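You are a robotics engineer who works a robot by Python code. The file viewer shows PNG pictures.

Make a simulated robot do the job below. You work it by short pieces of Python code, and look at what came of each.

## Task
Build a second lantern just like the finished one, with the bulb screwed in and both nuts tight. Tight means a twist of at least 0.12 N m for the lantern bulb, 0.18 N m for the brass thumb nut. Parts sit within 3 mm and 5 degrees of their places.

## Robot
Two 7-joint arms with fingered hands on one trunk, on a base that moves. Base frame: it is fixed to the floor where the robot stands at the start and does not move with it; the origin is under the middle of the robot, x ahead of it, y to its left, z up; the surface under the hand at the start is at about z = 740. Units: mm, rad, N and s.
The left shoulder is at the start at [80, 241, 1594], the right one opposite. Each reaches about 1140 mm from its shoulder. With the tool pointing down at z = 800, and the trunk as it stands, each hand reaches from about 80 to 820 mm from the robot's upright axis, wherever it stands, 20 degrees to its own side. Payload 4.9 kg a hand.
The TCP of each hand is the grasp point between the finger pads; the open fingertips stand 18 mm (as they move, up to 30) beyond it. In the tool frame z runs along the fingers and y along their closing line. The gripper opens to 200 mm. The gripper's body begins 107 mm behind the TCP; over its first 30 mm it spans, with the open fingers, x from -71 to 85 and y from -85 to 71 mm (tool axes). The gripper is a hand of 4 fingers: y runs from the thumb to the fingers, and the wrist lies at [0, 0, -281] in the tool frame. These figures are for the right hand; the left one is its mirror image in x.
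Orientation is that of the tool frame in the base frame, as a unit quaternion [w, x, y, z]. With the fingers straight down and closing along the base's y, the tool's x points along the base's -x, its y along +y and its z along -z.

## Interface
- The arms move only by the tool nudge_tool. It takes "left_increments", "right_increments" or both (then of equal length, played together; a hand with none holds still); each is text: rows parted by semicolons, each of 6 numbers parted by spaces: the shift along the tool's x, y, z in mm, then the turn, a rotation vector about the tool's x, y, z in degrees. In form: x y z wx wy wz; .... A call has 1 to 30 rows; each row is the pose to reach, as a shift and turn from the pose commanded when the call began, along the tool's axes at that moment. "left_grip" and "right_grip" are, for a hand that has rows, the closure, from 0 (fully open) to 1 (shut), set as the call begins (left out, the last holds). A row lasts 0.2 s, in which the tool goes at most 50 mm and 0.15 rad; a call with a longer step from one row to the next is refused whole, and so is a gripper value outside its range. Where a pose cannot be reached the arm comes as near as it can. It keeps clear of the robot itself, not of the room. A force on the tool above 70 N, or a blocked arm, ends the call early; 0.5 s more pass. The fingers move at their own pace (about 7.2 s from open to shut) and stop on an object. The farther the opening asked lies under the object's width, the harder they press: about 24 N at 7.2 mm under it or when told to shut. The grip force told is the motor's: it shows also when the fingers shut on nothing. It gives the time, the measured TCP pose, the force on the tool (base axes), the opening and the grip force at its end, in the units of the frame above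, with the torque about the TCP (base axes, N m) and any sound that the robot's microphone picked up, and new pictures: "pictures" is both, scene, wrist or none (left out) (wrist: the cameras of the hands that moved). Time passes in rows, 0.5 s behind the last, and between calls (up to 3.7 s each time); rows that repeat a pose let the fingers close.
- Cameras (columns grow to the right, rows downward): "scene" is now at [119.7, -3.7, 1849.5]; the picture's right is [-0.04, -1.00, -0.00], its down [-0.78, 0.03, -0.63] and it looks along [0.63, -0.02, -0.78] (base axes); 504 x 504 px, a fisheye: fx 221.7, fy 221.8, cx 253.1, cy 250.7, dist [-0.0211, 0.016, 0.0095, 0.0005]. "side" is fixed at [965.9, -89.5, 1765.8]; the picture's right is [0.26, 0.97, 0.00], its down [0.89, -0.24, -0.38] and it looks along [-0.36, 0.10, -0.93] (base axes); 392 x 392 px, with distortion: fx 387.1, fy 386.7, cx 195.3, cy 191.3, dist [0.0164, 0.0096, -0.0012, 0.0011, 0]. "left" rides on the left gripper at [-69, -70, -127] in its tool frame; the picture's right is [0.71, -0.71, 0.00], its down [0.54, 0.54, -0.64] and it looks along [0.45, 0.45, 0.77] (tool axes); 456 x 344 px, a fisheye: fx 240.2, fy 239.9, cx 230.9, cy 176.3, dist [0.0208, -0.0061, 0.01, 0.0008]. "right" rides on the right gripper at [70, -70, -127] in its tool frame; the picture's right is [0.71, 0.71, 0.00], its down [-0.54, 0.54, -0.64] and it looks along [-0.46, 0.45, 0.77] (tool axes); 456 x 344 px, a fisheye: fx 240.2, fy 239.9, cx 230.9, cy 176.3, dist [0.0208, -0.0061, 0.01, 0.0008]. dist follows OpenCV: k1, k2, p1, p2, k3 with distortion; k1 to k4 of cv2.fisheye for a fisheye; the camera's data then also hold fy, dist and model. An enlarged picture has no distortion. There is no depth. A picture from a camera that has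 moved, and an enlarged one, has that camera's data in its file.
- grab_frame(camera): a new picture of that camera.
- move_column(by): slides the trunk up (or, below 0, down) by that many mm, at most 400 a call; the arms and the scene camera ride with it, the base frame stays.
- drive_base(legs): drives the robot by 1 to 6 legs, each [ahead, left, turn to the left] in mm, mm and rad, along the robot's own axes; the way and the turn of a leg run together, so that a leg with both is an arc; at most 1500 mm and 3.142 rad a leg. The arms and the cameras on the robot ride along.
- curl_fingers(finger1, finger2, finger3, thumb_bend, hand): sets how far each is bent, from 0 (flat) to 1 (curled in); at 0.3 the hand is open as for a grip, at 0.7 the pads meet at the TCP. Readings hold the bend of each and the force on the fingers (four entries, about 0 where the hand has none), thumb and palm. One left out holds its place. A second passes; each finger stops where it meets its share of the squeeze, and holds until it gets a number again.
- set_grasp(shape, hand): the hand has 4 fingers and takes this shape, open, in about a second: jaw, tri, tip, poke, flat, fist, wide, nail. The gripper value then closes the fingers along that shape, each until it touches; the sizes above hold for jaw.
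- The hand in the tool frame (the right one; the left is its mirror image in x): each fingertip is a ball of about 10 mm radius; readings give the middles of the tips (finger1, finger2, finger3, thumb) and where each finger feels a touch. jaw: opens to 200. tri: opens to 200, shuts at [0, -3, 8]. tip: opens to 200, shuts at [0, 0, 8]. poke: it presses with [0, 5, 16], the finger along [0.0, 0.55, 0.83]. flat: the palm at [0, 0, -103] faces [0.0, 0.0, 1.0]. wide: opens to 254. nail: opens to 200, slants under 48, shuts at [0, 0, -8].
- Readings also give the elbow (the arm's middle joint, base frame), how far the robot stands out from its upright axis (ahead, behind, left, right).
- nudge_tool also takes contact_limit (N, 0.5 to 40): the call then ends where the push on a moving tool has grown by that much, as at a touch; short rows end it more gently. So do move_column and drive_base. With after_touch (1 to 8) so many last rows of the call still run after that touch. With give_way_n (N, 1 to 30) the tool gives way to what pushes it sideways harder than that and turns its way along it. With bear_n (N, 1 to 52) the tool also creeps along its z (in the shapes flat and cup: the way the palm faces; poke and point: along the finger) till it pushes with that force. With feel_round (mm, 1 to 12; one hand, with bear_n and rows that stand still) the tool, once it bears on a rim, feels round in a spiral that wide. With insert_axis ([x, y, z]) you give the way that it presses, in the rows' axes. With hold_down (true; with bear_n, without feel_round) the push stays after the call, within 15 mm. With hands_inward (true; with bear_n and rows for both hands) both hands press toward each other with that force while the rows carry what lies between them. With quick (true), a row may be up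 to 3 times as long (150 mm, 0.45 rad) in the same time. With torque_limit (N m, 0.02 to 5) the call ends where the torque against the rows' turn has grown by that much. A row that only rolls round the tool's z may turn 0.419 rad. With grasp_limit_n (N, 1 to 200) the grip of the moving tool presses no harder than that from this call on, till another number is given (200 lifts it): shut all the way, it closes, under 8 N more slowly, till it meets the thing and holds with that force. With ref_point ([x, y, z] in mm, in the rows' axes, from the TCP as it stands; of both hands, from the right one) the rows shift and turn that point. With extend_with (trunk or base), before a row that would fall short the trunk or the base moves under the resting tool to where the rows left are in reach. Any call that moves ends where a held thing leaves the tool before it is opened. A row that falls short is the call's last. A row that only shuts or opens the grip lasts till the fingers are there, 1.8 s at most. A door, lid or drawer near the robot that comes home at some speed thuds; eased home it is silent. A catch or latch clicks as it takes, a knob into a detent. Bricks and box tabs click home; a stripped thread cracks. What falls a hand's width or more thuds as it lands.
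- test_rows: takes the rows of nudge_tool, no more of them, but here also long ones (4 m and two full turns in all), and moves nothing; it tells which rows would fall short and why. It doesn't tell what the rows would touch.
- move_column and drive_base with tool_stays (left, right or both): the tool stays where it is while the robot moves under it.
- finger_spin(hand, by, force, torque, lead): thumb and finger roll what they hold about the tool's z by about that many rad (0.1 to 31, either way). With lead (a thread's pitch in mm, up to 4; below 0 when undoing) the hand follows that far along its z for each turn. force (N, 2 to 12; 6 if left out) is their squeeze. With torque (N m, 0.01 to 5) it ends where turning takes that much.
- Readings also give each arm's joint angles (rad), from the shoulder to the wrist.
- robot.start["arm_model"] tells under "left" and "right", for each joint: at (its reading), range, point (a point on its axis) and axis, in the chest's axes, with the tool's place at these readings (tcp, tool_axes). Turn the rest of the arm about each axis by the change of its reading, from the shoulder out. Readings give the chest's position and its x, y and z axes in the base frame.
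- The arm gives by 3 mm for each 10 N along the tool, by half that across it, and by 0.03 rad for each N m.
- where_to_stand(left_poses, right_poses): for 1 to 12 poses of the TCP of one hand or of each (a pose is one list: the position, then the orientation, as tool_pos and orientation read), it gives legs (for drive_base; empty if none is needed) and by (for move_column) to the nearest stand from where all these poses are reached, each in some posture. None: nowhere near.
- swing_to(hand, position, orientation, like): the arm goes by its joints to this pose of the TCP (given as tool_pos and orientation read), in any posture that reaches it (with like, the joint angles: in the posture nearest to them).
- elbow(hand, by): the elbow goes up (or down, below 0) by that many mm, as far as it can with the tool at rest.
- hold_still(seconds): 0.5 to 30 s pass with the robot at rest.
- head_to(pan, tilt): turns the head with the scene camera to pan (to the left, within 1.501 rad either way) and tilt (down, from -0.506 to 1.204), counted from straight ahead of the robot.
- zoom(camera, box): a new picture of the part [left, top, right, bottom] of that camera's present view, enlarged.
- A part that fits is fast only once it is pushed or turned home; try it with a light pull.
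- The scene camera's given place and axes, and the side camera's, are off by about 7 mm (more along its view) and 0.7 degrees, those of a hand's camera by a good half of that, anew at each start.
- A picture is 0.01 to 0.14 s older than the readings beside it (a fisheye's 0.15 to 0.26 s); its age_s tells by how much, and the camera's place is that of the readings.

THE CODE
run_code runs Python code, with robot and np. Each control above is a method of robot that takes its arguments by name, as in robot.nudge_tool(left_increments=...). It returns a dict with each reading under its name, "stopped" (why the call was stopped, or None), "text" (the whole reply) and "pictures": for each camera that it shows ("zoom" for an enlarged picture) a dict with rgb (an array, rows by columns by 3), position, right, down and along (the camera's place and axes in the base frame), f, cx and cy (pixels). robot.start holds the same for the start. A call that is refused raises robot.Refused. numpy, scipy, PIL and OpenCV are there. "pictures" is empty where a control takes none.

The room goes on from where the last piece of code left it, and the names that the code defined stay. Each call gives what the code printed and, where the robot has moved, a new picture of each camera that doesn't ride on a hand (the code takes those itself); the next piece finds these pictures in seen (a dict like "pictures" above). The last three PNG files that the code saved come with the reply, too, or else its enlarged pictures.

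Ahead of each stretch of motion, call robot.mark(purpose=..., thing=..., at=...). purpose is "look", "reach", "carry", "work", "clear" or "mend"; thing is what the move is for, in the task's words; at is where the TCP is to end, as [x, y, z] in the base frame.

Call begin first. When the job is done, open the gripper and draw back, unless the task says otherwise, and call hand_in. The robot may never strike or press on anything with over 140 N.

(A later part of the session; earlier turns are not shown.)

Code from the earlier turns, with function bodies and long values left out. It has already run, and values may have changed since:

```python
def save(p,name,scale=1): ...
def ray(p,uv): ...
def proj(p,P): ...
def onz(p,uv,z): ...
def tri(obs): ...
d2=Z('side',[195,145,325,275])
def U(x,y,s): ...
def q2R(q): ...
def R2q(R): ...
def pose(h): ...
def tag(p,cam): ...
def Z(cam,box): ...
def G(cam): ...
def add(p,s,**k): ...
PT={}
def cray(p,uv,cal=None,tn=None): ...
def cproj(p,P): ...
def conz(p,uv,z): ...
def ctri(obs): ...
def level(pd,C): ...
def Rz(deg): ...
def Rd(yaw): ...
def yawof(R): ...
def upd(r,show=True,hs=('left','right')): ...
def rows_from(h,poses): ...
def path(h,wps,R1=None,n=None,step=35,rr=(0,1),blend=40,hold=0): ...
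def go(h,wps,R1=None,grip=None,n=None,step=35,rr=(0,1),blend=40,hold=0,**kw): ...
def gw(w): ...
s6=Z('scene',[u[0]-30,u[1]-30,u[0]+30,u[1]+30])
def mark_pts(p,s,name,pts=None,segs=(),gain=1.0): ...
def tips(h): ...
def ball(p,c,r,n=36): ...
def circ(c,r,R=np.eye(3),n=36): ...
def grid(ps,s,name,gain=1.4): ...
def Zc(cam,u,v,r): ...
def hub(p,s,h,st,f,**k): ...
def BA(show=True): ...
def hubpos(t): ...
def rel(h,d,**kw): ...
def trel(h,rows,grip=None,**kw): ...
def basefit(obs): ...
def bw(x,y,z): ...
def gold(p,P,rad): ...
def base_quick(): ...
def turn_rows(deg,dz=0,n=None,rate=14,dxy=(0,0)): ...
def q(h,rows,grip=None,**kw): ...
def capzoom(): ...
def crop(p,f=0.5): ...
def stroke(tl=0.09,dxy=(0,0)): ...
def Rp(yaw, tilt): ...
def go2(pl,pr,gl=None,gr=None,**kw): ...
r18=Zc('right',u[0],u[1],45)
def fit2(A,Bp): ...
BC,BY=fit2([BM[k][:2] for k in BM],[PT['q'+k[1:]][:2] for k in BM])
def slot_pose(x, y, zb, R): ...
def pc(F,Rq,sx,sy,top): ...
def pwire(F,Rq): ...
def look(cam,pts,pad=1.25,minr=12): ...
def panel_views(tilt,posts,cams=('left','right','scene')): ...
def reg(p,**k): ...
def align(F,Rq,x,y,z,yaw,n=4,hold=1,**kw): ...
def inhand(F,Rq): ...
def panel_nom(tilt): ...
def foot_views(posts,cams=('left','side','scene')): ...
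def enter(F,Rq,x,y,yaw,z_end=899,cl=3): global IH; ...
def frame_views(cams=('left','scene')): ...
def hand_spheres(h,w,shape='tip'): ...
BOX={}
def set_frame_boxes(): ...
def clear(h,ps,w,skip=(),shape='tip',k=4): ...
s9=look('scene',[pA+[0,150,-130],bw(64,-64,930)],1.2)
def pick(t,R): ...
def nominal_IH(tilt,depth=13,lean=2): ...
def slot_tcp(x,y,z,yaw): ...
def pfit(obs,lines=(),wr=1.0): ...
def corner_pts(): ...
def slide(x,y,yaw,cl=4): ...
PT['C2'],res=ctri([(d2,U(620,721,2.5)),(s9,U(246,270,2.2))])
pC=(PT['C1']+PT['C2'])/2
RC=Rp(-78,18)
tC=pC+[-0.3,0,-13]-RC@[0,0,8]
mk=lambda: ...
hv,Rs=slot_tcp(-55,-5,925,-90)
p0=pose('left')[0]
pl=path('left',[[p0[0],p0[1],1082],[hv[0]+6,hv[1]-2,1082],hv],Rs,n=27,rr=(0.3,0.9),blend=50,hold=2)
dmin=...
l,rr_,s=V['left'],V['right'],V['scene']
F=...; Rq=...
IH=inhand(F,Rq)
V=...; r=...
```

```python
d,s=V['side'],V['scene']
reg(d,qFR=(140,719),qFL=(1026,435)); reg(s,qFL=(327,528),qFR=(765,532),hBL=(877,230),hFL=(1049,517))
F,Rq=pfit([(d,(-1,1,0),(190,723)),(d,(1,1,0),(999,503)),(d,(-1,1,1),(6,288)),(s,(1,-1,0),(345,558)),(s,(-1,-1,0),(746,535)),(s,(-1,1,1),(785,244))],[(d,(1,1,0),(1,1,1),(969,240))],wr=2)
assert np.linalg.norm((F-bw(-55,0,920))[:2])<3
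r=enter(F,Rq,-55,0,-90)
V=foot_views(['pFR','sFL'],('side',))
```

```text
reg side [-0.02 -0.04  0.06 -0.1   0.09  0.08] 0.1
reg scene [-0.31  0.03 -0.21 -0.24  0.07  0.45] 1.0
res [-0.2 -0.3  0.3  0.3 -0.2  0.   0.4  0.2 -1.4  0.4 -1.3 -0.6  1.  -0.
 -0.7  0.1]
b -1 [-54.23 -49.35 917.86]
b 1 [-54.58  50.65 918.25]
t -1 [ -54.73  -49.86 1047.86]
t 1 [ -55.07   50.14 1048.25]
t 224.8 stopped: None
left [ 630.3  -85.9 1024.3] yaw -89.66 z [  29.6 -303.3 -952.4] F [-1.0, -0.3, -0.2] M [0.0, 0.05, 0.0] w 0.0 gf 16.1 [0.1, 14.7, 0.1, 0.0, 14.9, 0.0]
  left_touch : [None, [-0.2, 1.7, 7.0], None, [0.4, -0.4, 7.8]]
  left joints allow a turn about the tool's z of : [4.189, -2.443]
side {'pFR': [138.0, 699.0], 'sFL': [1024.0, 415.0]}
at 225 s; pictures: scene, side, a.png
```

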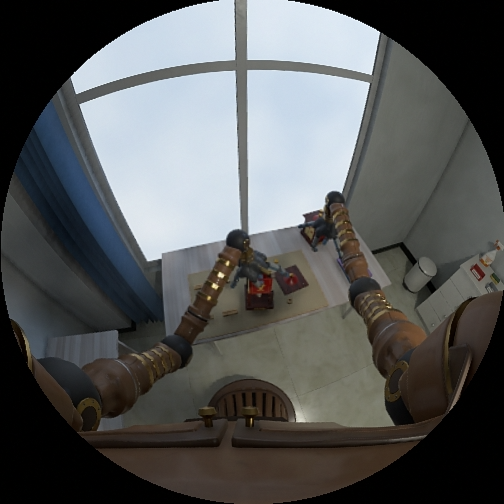

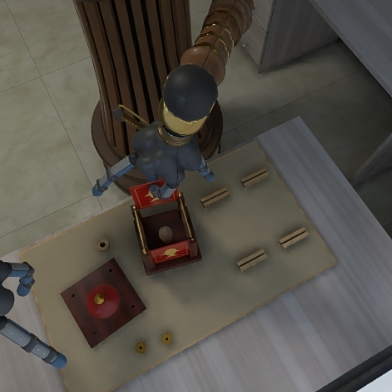

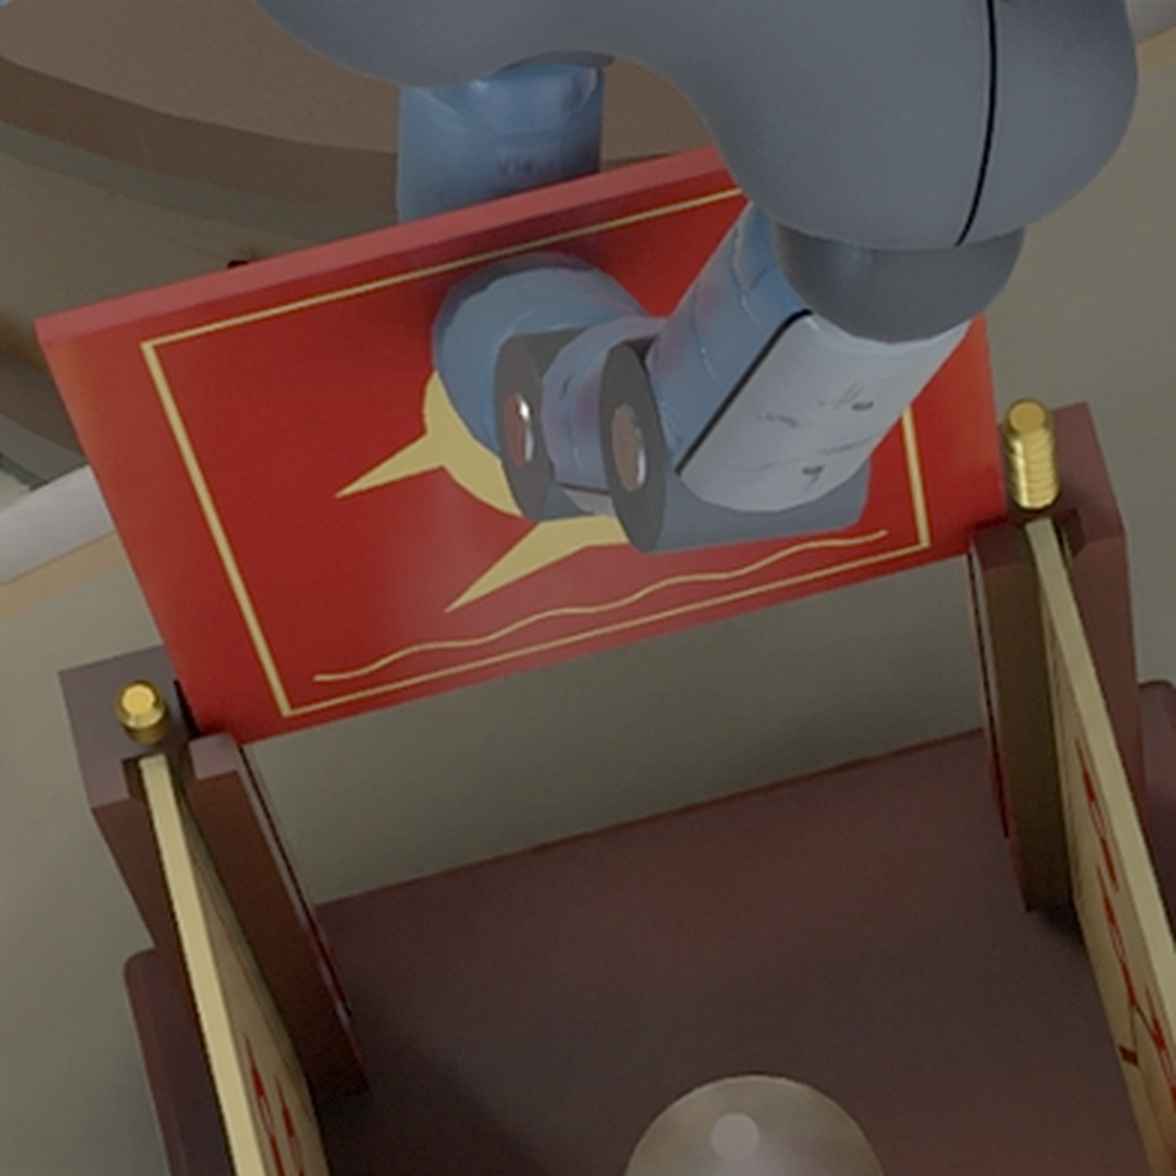

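```python
r=slide(-55,0,-90)
# finished lantern: knob and nut profile
K,res=ctri([(r18,U(200,783,2)),(s6,U(543,304,2))]); N1,res2=ctri([(r18,U(516,769,2)),(s6,U(487,485,2))]); H1,res3=ctri([(r18,U(208,443,2)),(s6,U(700,439,2))])
print(K,res,N1,res2,H1,res3)
def prof(p,C,uv):
    o,dv=cray(p,U(*uv,2)); t=((C-o)[:2]@dv[:2])/(dv[:2]@dv[:2]); X=o+t*dv; return round(float(np.linalg.norm((X-C)[:2])),1),round(float(X[2]-H1[2]),1)
print('knob',[prof(r18,K,uv) for uv in((180,772),(164,729),(188,683),(215,676),(228,655),(267,714),(269,733),(246,777))])
print('nut',[prof(r18,N1,uv) for uv in((472,739),(487,702),(507,697),(513,688),(582,748),(569,790),(573,728))])
rn=look('right',[PT['nut1'],PT['nut2']],2.0); mark_pts(rn,2,'a.png',{},gain=1.4)
ln=look('left',[PT['knob']+[40,40,0],PT['knob']-[40,40,45]],1.3); mark_pts(ln,2,'b.png',{},gain=1.4)
rk=look('right',[PT['knob']+[40,40,0],PT['knob']-[40,40,45]],1.3); mark_pts(rk,2,'c.png',{},gain=1.4)
```

```text
t 230.8 stopped: stopped in row 27 (left hand): the force on the tool changed by as much as was asked; the commanded pose now lies on the row's line, as far along as the tool got
left [628.  -85.1 904. ] yaw -89.76 z [  26.5 -311.5 -949.9] F [1.9, 0.0, 0.6] M [0.02, 0.02, 0.02] w 0.0 gf 15.9 [0.1, 16.4, 0.0, 0.0, 14.7, 0.0]
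  left_touch : [None, [-0.8, 1.6, 6.9], None, [-0.9, -1.0, 7.8]]
  left joints allow a turn about the tool's z of : [4.189, -2.618]
  stopped in row 27 (left hand) : the force on the tool changed by as much as was asked; the commanded pose now lies on the row's line, as far along as the tool got
foot [-55.74   0.03 779.07]
[1126.11 -512.7   960.42] [0.96, 0.96] [1058.39 -480.58  926.9 ] [0.64, 0.64] [1096.01 -583.94  912.11] [0.76, 0.76]
knob [(5.1, 47.9), (14.0, 41.8), (14.6, 29.9), (9.4, 25.0), (9.2, 19.1), (7.0, 25.9), (9.8, 29.4), (10.0, 40.8)]
nut [(13.1, 14.5), (13.6, 5.2), (9.7, 1.8), (9.3, -0.8), (12.2, 3.4), (13.3, 13.5), (8.3, 0.3)]
at 231 s; pictures: scene, side, a.png, b.png, c.png
```

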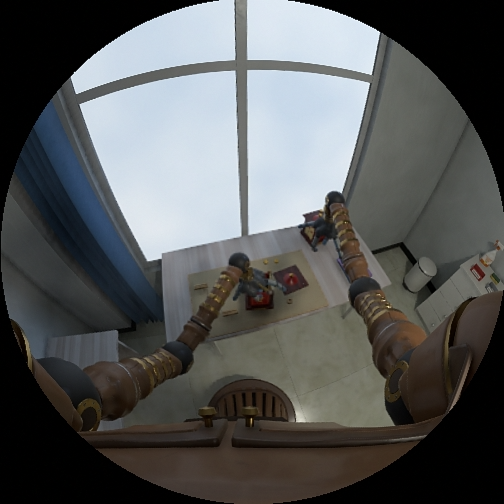

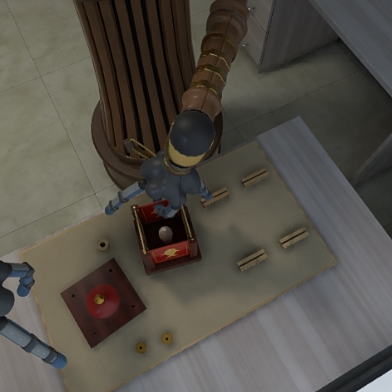

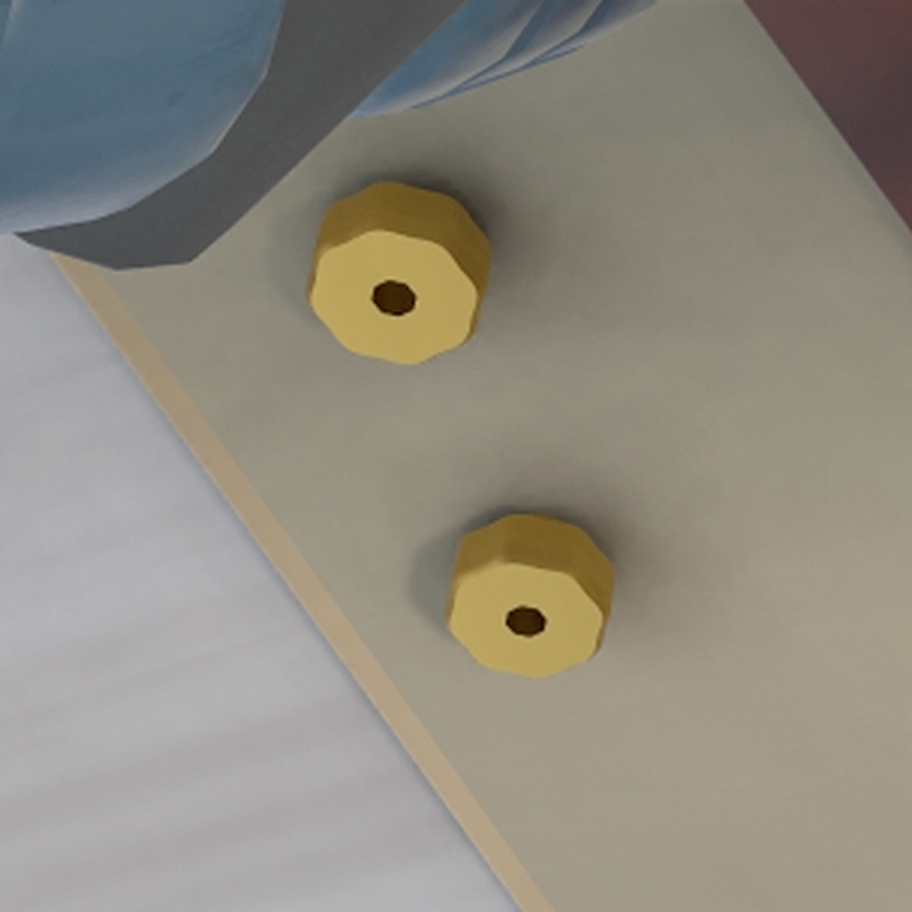

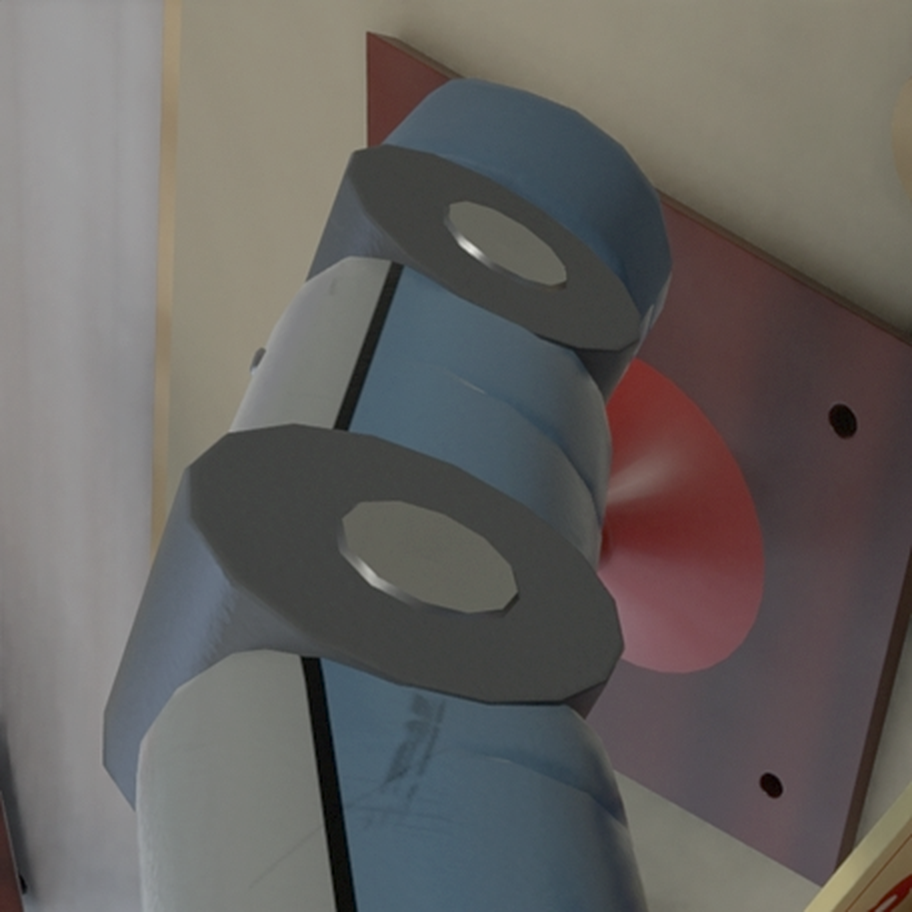

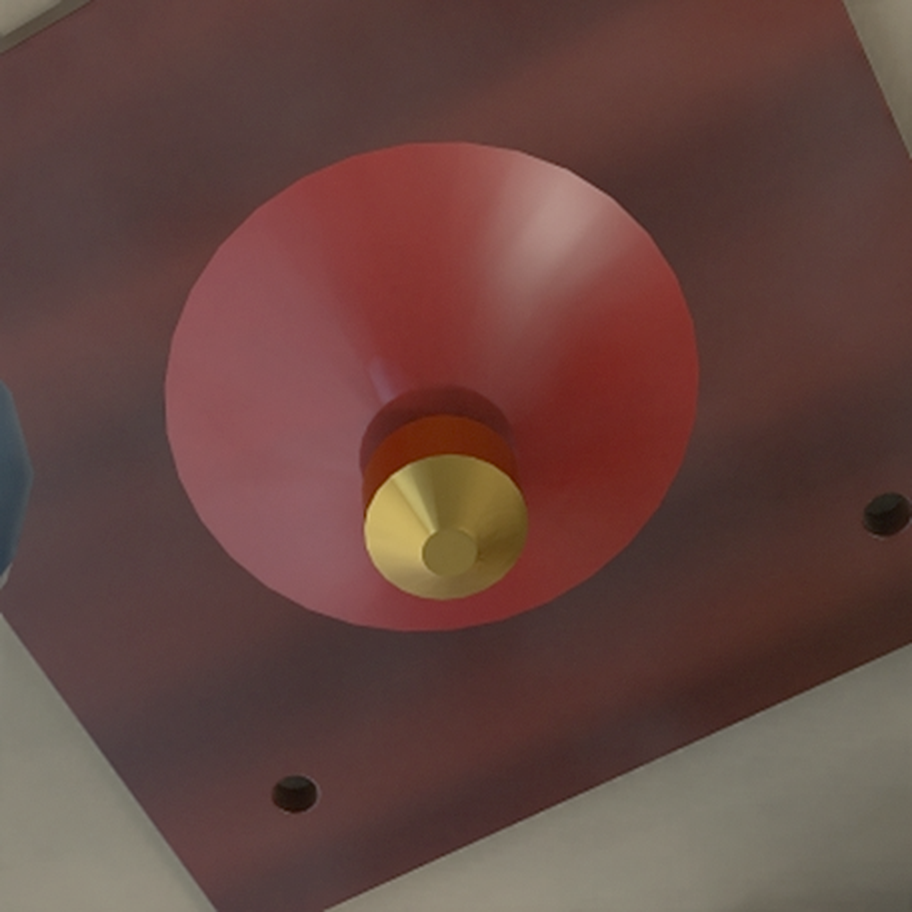

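```python
def P7(p,R): return [float(v) for v in p]+[float(v) for v in R2q(R)]
ps=[P7([*PT['knob'][:2],795],Rd(20)),P7(bw(0,0,1010),Rd(90)),P7([*PT['nut1'][:2],765],Rd(30)),P7([*PT['nut2'][:2],765],Rd(30)),P7(bw(55,-55,980),Rd(-45)),P7(bw(-55,55,980),Rd(-45)),P7(bw(-55,55,935),Rd(25))]
w=robot.where_to_stand(right_poses=ps); print(w['text'])
sc=G('scene'); 
for uv in ((168,347),(260,325),(390,286)): print('table edge',conz(sc,uv,745))
st=Z('scene',[150,290,350,440]); mark_pts(st,2,'a.png',{'x450':np.array([450,0,0.]),'x320y320':np.array([360,210,0.]),'r':np.array([360,-210,0.])},gain=1.5)
```

```text
legs: [[225.0, 0.0, 0.0]]
by: -300.0
table edge [407.68 400.49 745.  ]
table edge [525.91 -83.47 745.  ]
table edge [ 677.58 -952.74  745.  ]
at 231 s; pictures: scene, side, a.png
```

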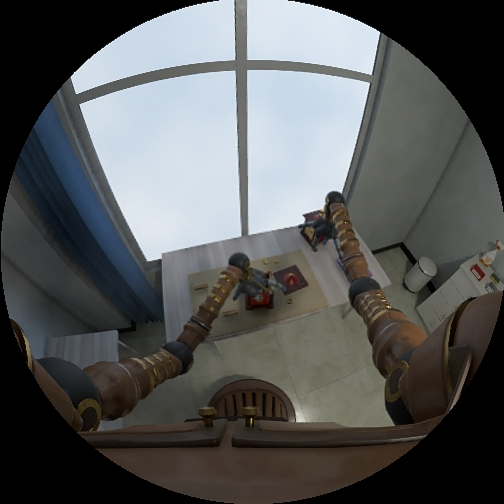

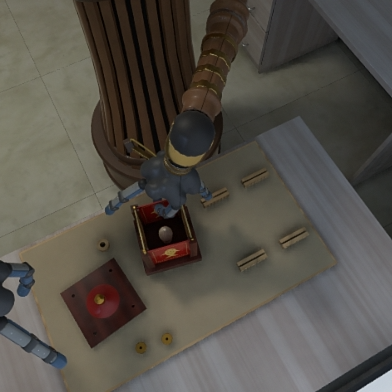

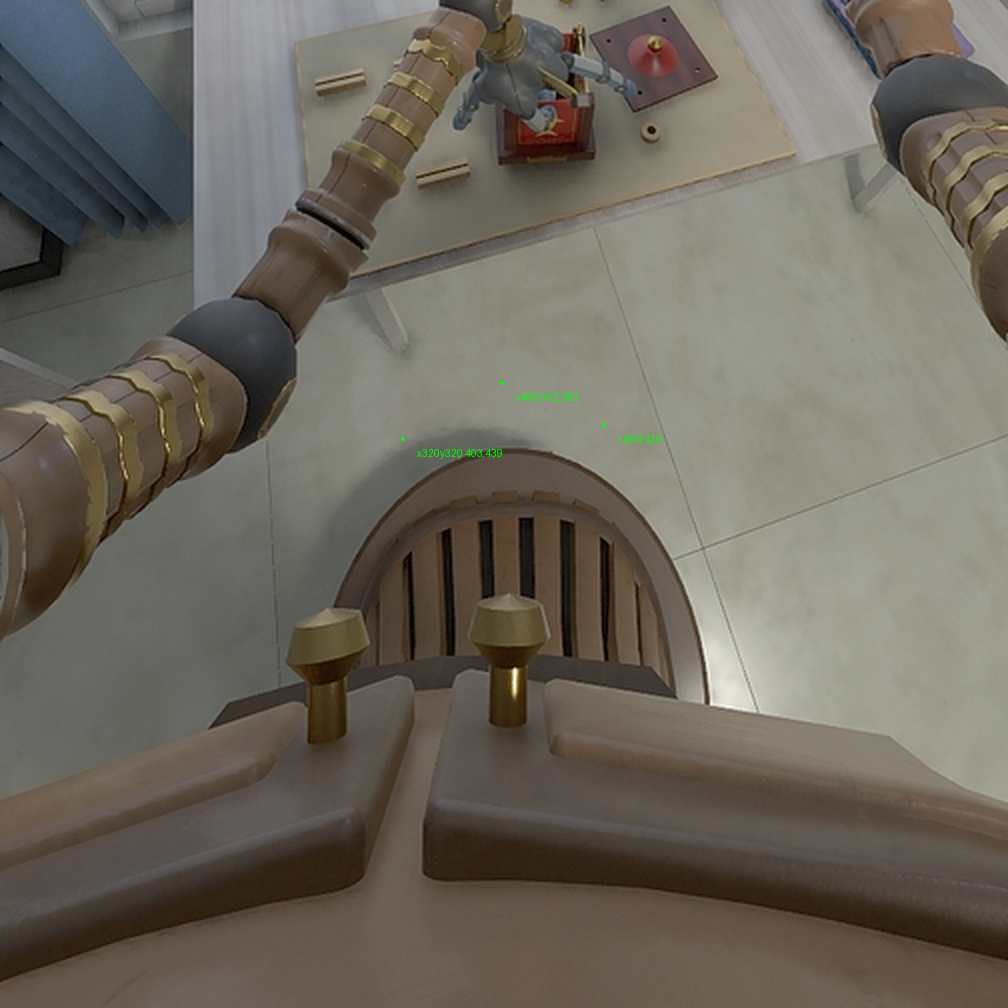

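```python
print('leg',conz(st,U(402,350,2),0))
del BOX['C']; BOX['front']=(bw(-55,0,845),BY,[2,50,65])
p0=pose('left')[0]
robot.mark(purpose='clear',thing='fish panel',at=[700,240,960])
r=q('left',[[0,0,0]],grip=gw(22))
kn=PT['knob']
robot.mark(purpose='reach',thing='lantern roof',at=[kn[0],kn[1],795.5])
upd(robot.set_grasp(shape='jaw',hand='right'),show=False)
pl=path('left',[p0+[0,0,95],[700,240,975]],Rp(-80,18),n=20,rr=(0.3,1),blend=50); clear('left',pl,22,skip=['front'])
pr=path('right',[[kn[0],kn[1]-8,940],[kn[0],kn[1],865]],Rd(20),n=20,blend=60); clear('right',pr[8:],160,shape='jaw')
r=go2(pl,pr,gr=gw(44))
V=frame_views(('side','scene'))
r=upd(robot.drive_base(legs=[[200,0,0]],tool_stays='both')); print(r['robot x, y, heading'],r['chest position'],r['right_joint angles'],r['left_joint angles'])
g=G('right'); mark_pts(g,2.5,'c.png',{k:PT[k] for k in('knob','hFL','hFR','hBL','hBR','nut1','nut2','qBR','qFR')},gain=1.4)
```

```text
leg [528.09 219.15   0.  ]
t 233.1 [627.5 -86.  903.2] yaw -89.8 F [0.0, -0.5, -0.3] M [0.04, -0.01, 0.0] w 22.6 [0.0, 0.0] [None, None]  []
[('bulb', (29.8, 0)), ('leftp', (34.9, 0)), ('postsFL', (35.5, 1)), ('postpFR', (37.4, 0))]
[('postsBR', (33.4, 11)), ('pinsBR', (43.9, 7)), ('rightp', (44.7, 11)), ('back', (48.7, 11))]
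t 239.1 stopped: None
left [698.3 240.3 973.4] yaw -79.63 z [  49.2 -308.1 -950.1] F [0.0, -0.4, -0.5] M [0.0, -0.01, 0.0] w 22.6 gf 0.1 [0.0, 0.1, 0.0, 0.0, 0.1, 0.1]
right [ 791.2 -285.   865.2] yaw 19.81 z [   -1.6    -2.3 -1000. ] F [-0.2, 0.7, 0.1] M [-0.01, 0.01, -0.03] w 44.7 gf 0.1 [0.1, 0.0, 0.0, 0.0, 0.0, 0.0]
  left joints allow a turn about the tool's z of : [3.491, -2.967]
  right joints allow a turn about the tool's z of : [5.061, -1.222]
t 243.9 stopped: None
left [701.7 239.6 974.2] yaw -79.63 z [  49.2 -308.1 -950.1] F [0.0, 0.5, 0.0] M [0.03, 0.02, 0.02] w 22.6 gf 0.0 [0.0, 0.0, 0.0, 0.0, 0.0, 0.0]
right [ 792.4 -284.   866.5] yaw 19.81 z [   -1.6    -2.3 -1000. ] F [-0.6, 0.7, 0.2] M [0.02, 0.01, 0.01] w 44.7 gf 0.0 [0.1, 0.0, 0.1, 0.0, 0.0, 0.1]
[203.6, 0.0, 0.0] [207.5, 0.3, 1593.0] [0.56, 0.138, -0.541, 1.536, 0.068, -1.653, -1.932] [0.38, -0.08, -0.161, 1.984, 0.323, -1.906, 0.068]
at 244 s; pictures: scene, side, a.png, b.png, c.png
```

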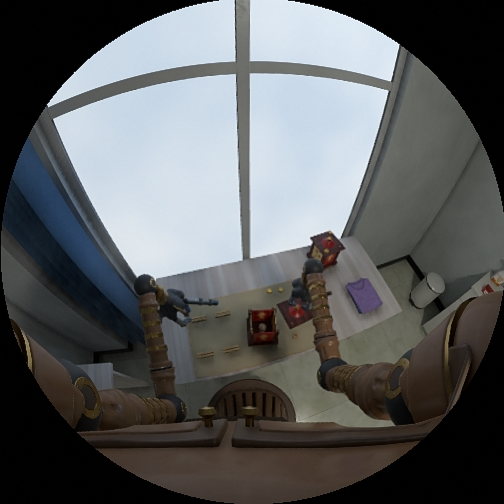

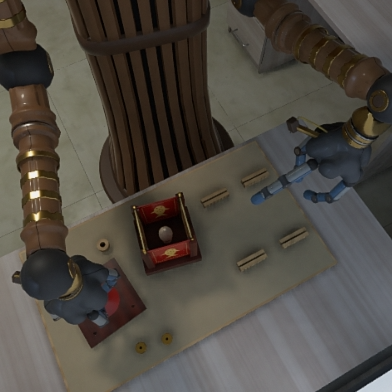

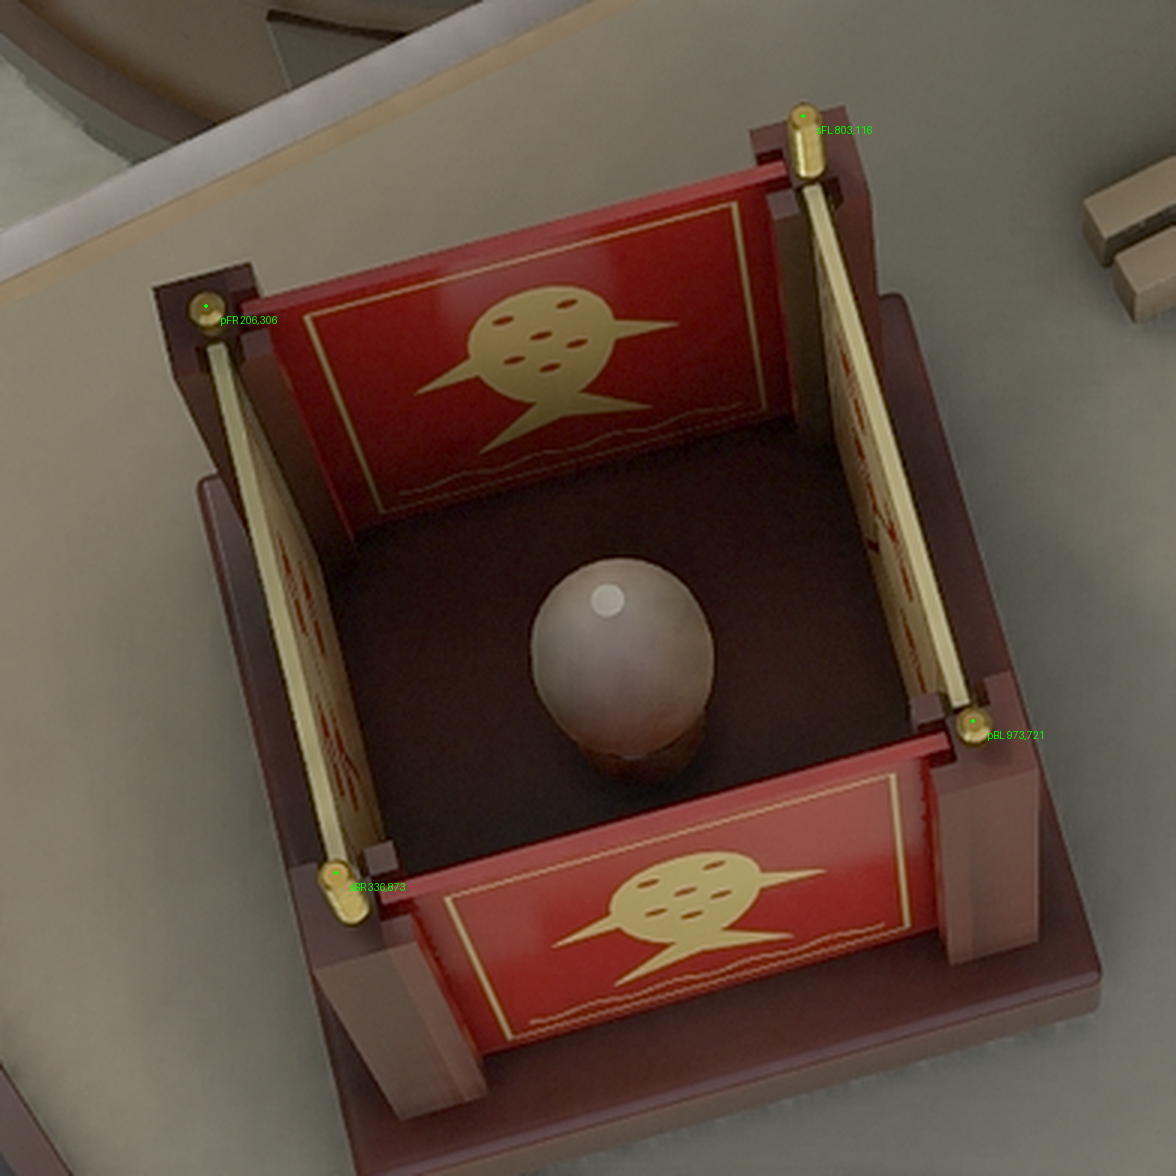

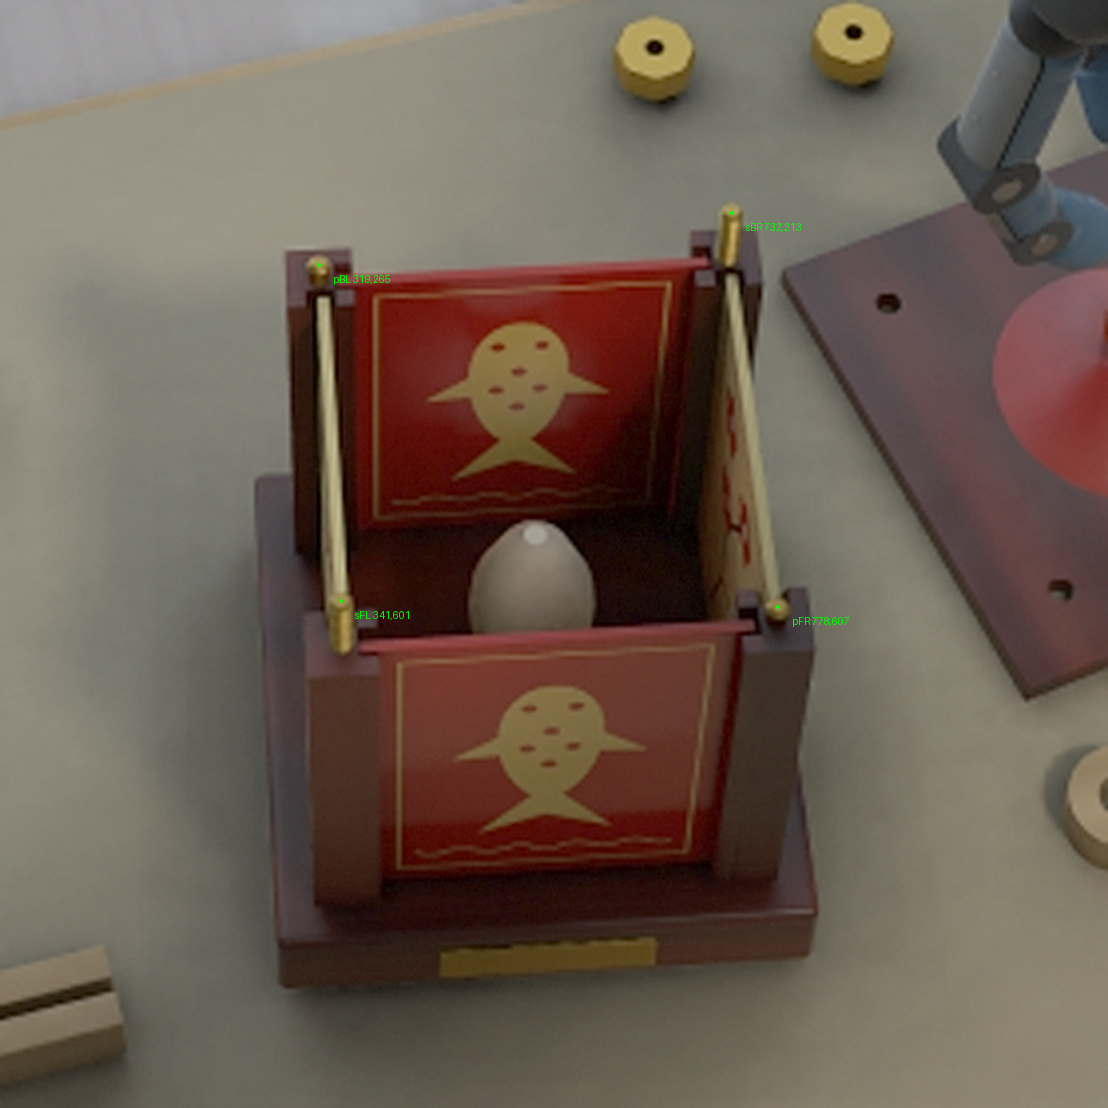

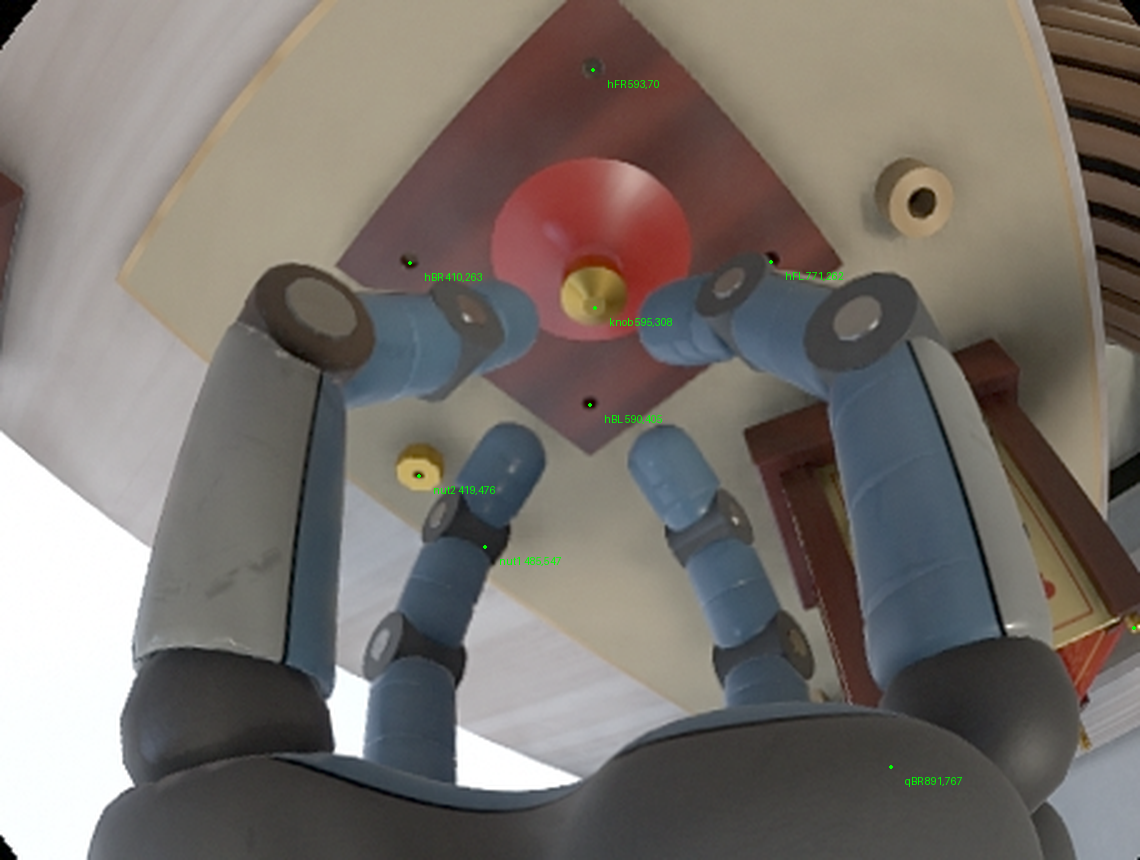

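```python
print(robot.test_rows(right_increments=rows_from('right',[(np.array([kn[0],kn[1],795.5]),Rd(20)),(np.array([kn[0],kn[1],1012]),Rd(30)),(bw(0,0,1012),Rd(90)),(bw(0,0,955),Rd(90))]))['text'])
r=go('right',[[kn[0],kn[1],795.8]],Rd(20.1),grip=gw(36),step=22,hold=1)
r=q('right',[[0,0,0]],grip=1,grasp_limit_n=24); print(r['right_finger forces'],r['right_touch'],r['right_fingertips'])
g=G('right'); mark_pts(g,2.5,'c.png',{k:PT[k] for k in('knob','hFL','hFR','hBL','hBR','nut1','nut2','qBR','qFR')},gain=1.4)
```

```text
every row is in reach
right fingertips at the last pose, as now bent (base frame): [[687.0, -122.0, 946.0], [656.0, -90.0, 946.0], [688.0, -58.0, 945.0], [720.0, -90.0, 946.0]]
t 245.5 stopped: None
right [ 793.5 -285.4  794. ] yaw 19.81 z [   -1.6    -2.3 -1000. ] F [0.8, 0.3, -0.8] M [0.01, 0.0, 0.01] w 35.4 gf 0.0 [0.1, 0.1, 0.0, 0.0, 0.0, 0.0]
  right joints allow a turn about the tool's z of : [4.887, -1.047]
t 247.9 [ 794.9 -286.9  792.2] yaw 19.8 F [0.2, 0.4, -0.6] M [-0.02, 0.0, 0.04] w 0.0 [0.0, 0.0] [None, None]  []
Traceback (most recent call last):
  File "code62", line 3, in <module>
    r=q('right',[[0,0,0]],grip=1,grasp_limit_n=24); print(r['right_finger forces'],r['right_touch'],r['right_fingertips'])
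                                                                                   ~^^^^^^^^^^^^^^^
KeyError: 'right_touch'
at 248 s; pictures: scene, side
```

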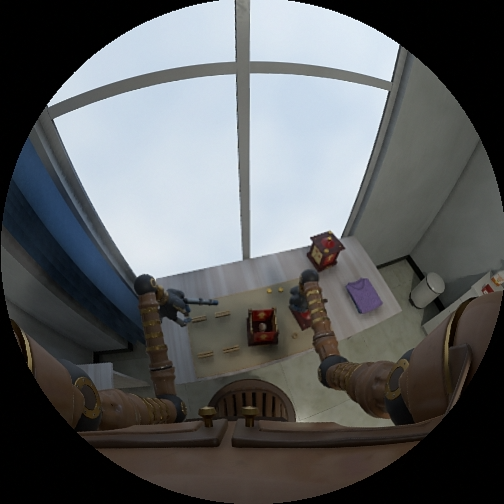

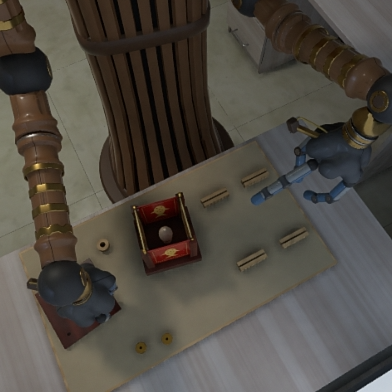

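```python
print(r['text'])
g=G('right'); mark_pts(g,2.5,'a.png',{k:PT[k] for k in('knob','hFL','hFR','hBL','hBR','nut1','nut2','qBR','qFR')},gain=1.4)
d11=look('side',[kn+[130,130,-50],kn+[-130,-190,-50],kn+[130,-190,-50],kn+[-130,130,-50]],1.0); mark_pts(d11,3,'b.png',{},gain=1.4)
s10=look('scene',[kn+[130,130,-50],kn+[-130,-190,-50]],1.1); mark_pts(s10,2.2,'c.png',{},gain=1.4)
```

```text
time_s: 247.9
left_tool_pos: [701.8, 239.5, 972.7]
left_orientation: [0.119, 0.632, 0.759, -0.104]
left_force: [-0.3, 0.5, 0.0]
left_mean force: [-0.11, 0.16, -0.04]
left_moment: [0.05, 0.02, -0.02]
left_width: 22.6
left_finger_force: 0.0
left_shape: tip
left_bend: [0.0, 0.66, 0.0, 0.66]
left_finger forces: [0.0, 0.1, 0.0, 0.0, 0.1, 0.0]
left_fingertips: [[-145.8, -0.3, -13.2], [0.0, 21.2, 8.3], [146.3, 0.0, -13.3], [0.7, -21.1, 7.7]]
left_joint angles: [0.38, -0.079, -0.162, 1.984, 0.323, -1.906, 0.068]
left_elbow: [289.4, 238.2, 1145.6]
right_tool_pos: [794.9, -286.9, 792.2]
right_orientation: [-0.001, -0.172, 0.985, -0.001]
right_force: [0.2, 0.4, -0.6]
right_mean force: [-0.03, 0.21, -0.08]
right_moment: [-0.02, 0.0, 0.04]
right_width: 0.0
right_finger_force: 2.9
right_shape: jaw
right_bend: [0.68, 0.68, 0.68, 0.7]
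right_finger forces: [0.0, 0.0, 0.1, 0.1, 0.0, 0.0]
right_fingertips: [[10.7, 0.1, 9.7], [-0.5, 11.9, 9.4], [-12.4, -0.5, 10.4], [-0.2, -10.0, 9.4]]
right_joint angles: [0.538, 0.159, -0.538, 1.335, 0.079, -1.47, -1.927]
right_elbow: [383.7, -278.0, 1158.0]
right joints allow a turn about the tool's z of: [4.887, -1.047]
trunk travel left (down, up): [-612.0, 228.0]
robot x, y, heading: [203.6, 0.0, 0.0]
stands out: [663.0, 300.0, 394.0, 402.0]
chest position: [208.2, -0.9, 1591.9]
chest axes: [[1.0, 0.0, -0.0029], [0.0, 1.0, 0.0001], [0.0029, -0.0001, 1.0]]
head pan, tilt: [-0.035, 0.883]
at 248 s; pictures: a.png, b.png, c.png
```

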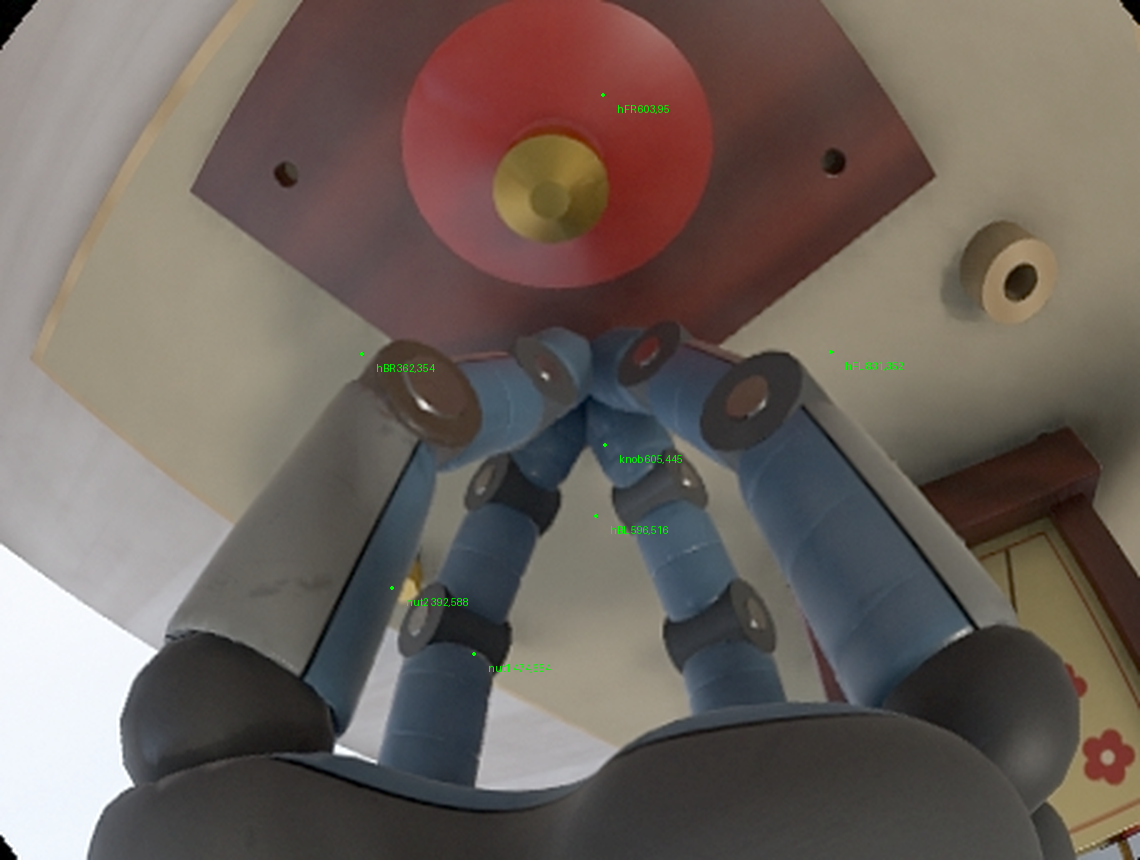

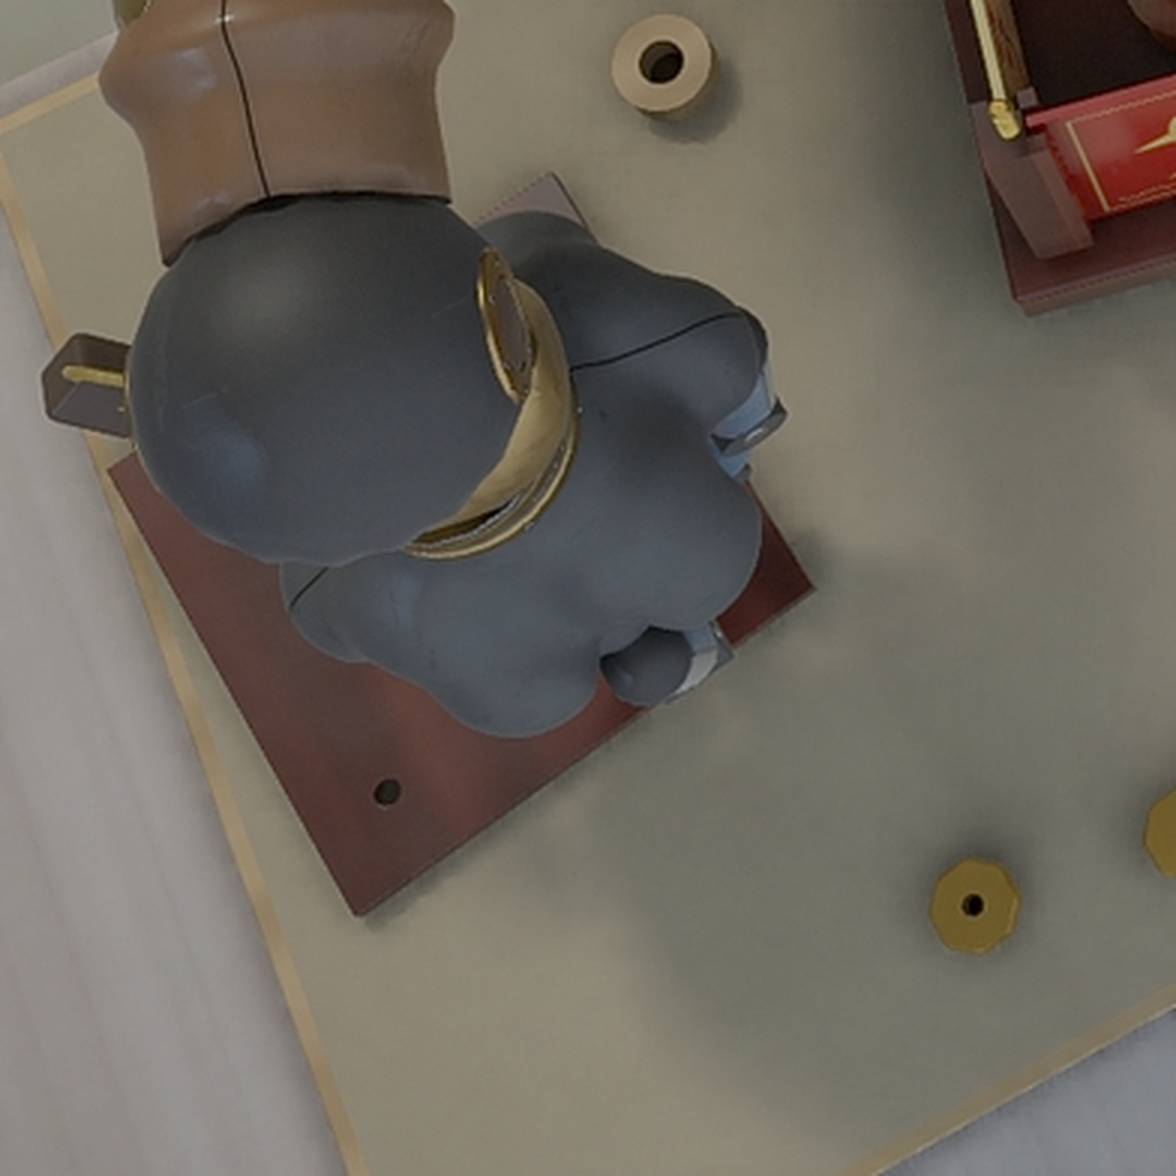

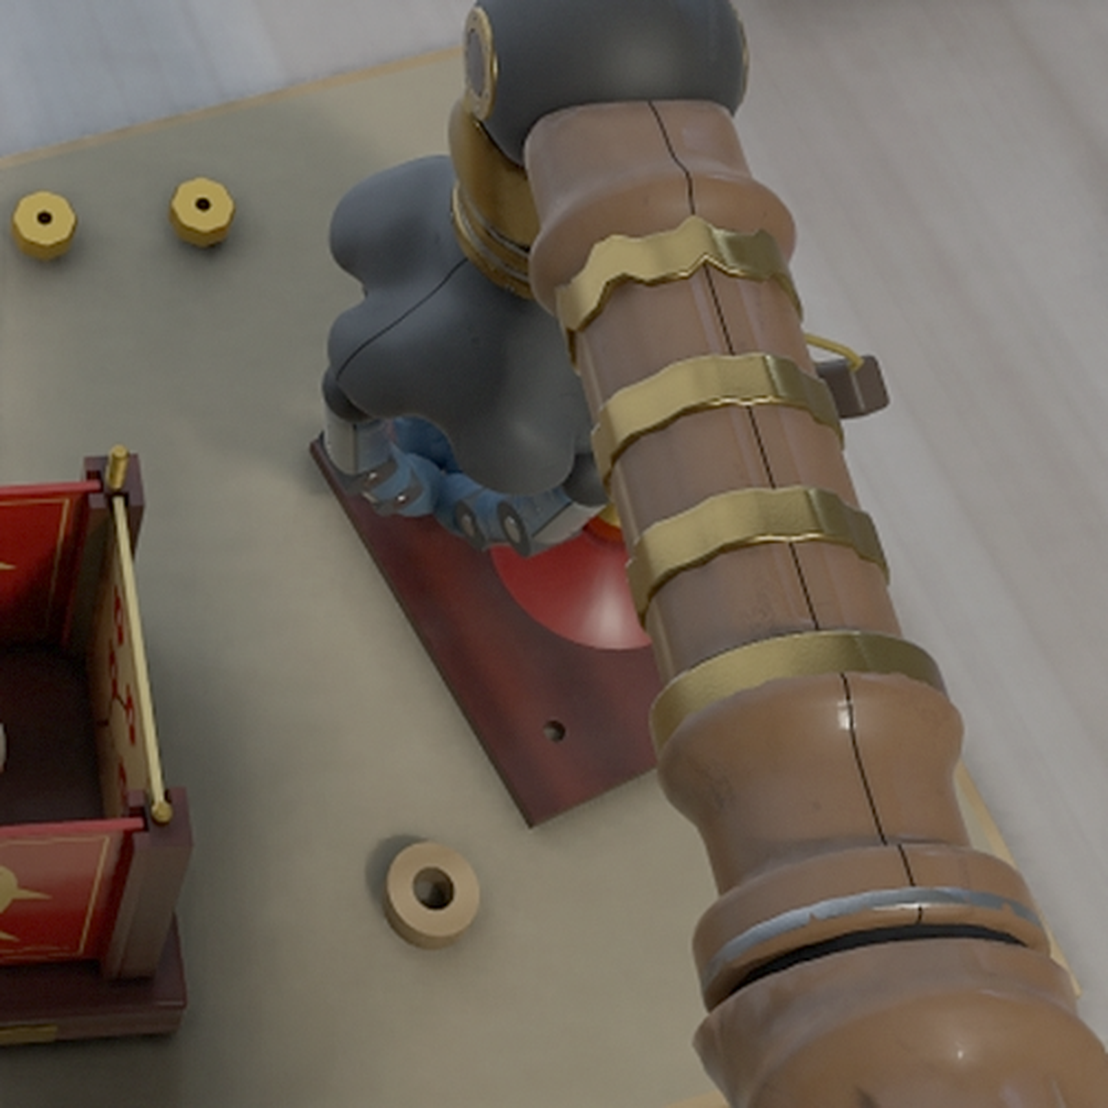

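```python
PT['holder'],res=ctri([(d11,U(661,63,3)),(s10,U(433,888,2.2))]); print(PT['holder'],res,(cproj(g,PT['holder'])+.5)*2.5-.5)
zr=PT['hFL'][2]; print(zr)
hb=conz(d11,U(387,792,3),zr); hf=conz(s10,U(554,731,2.2),zr); print(hb,hf,(hb+hf)/2,np.linalg.norm(hb-hf))
hb2=conz(g,U(286,174,2.5),zr); hf2=conz(g,U(834,161,2.5),zr); print(hb2,hf2,(hb2+hf2)/2,conz(g,U(550,199,2.5),kn[2]))
k2=(hb+hf)/2; ry=np.degrees(np.arctan2(*(hb-hf)[[1,0]]))+45; print(ry)
robot.mark(purpose='mend',thing='lantern roof',at=[k2[0],k2[1],797])
p0=pose('right')[0]
r=go('right',[p0+[0,0,55],[k2[0],k2[1],845]],Rd(ry),step=25,blend=25)
upd(robot.set_grasp(shape='tip',hand='right'),show=False)
r=go('right',[[k2[0],k2[1],815]],Rd(ry),grip=gw(40),n=27,hold=1)
g=G('right'); r20=look('right',[hb,hf,k2+[0,0,48]],1.15); mark_pts(r20,2.5,'a.png',{'hb':hb,'hf':hf,'k':k2+[0,0,47.6]},gain=1.4)
```

```text
[ 649.85 -257.52  762.08] [0.01, 0.01] [1021.09  282.05]
754.6167739494155
[ 846.48 -378.8   754.62] [ 704.76 -314.11  754.62] [ 775.62 -346.45  754.62] 155.7861478323762
[ 846.71 -378.86  754.62] [ 705.48 -314.58  754.62] [ 776.09 -346.72  754.62] [ 775.7  -346.85  801.78]
20.46598637639658
t 249.8 stopped: None
right [ 774.6 -345.1  848.9] yaw 20.62 z [    4.5     8.9 -1000. ] F [-0.2, -0.6, -0.5] M [0.03, -0.01, 0.02] w 1.2 gf 3.1 [0.1, 0.0, 0.1, 0.0, 0.0, 0.0]
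  right joints allow a turn about the tool's z of : [5.061, -0.873]
t 259.5 stopped: None
right [ 775.7 -346.5  813.6] yaw 20.73 z [    2.3    -1.6 -1000. ] F [0.6, 0.4, -0.8] M [-0.03, 0.0, 0.02] w 38.7 gf 0.0 [0.0, 0.0, 0.0, 0.0, 0.1, 0.1]
  right joints allow a turn about the tool's z of : [5.061, -0.873]
at 260 s; pictures: scene, side, a.png
```

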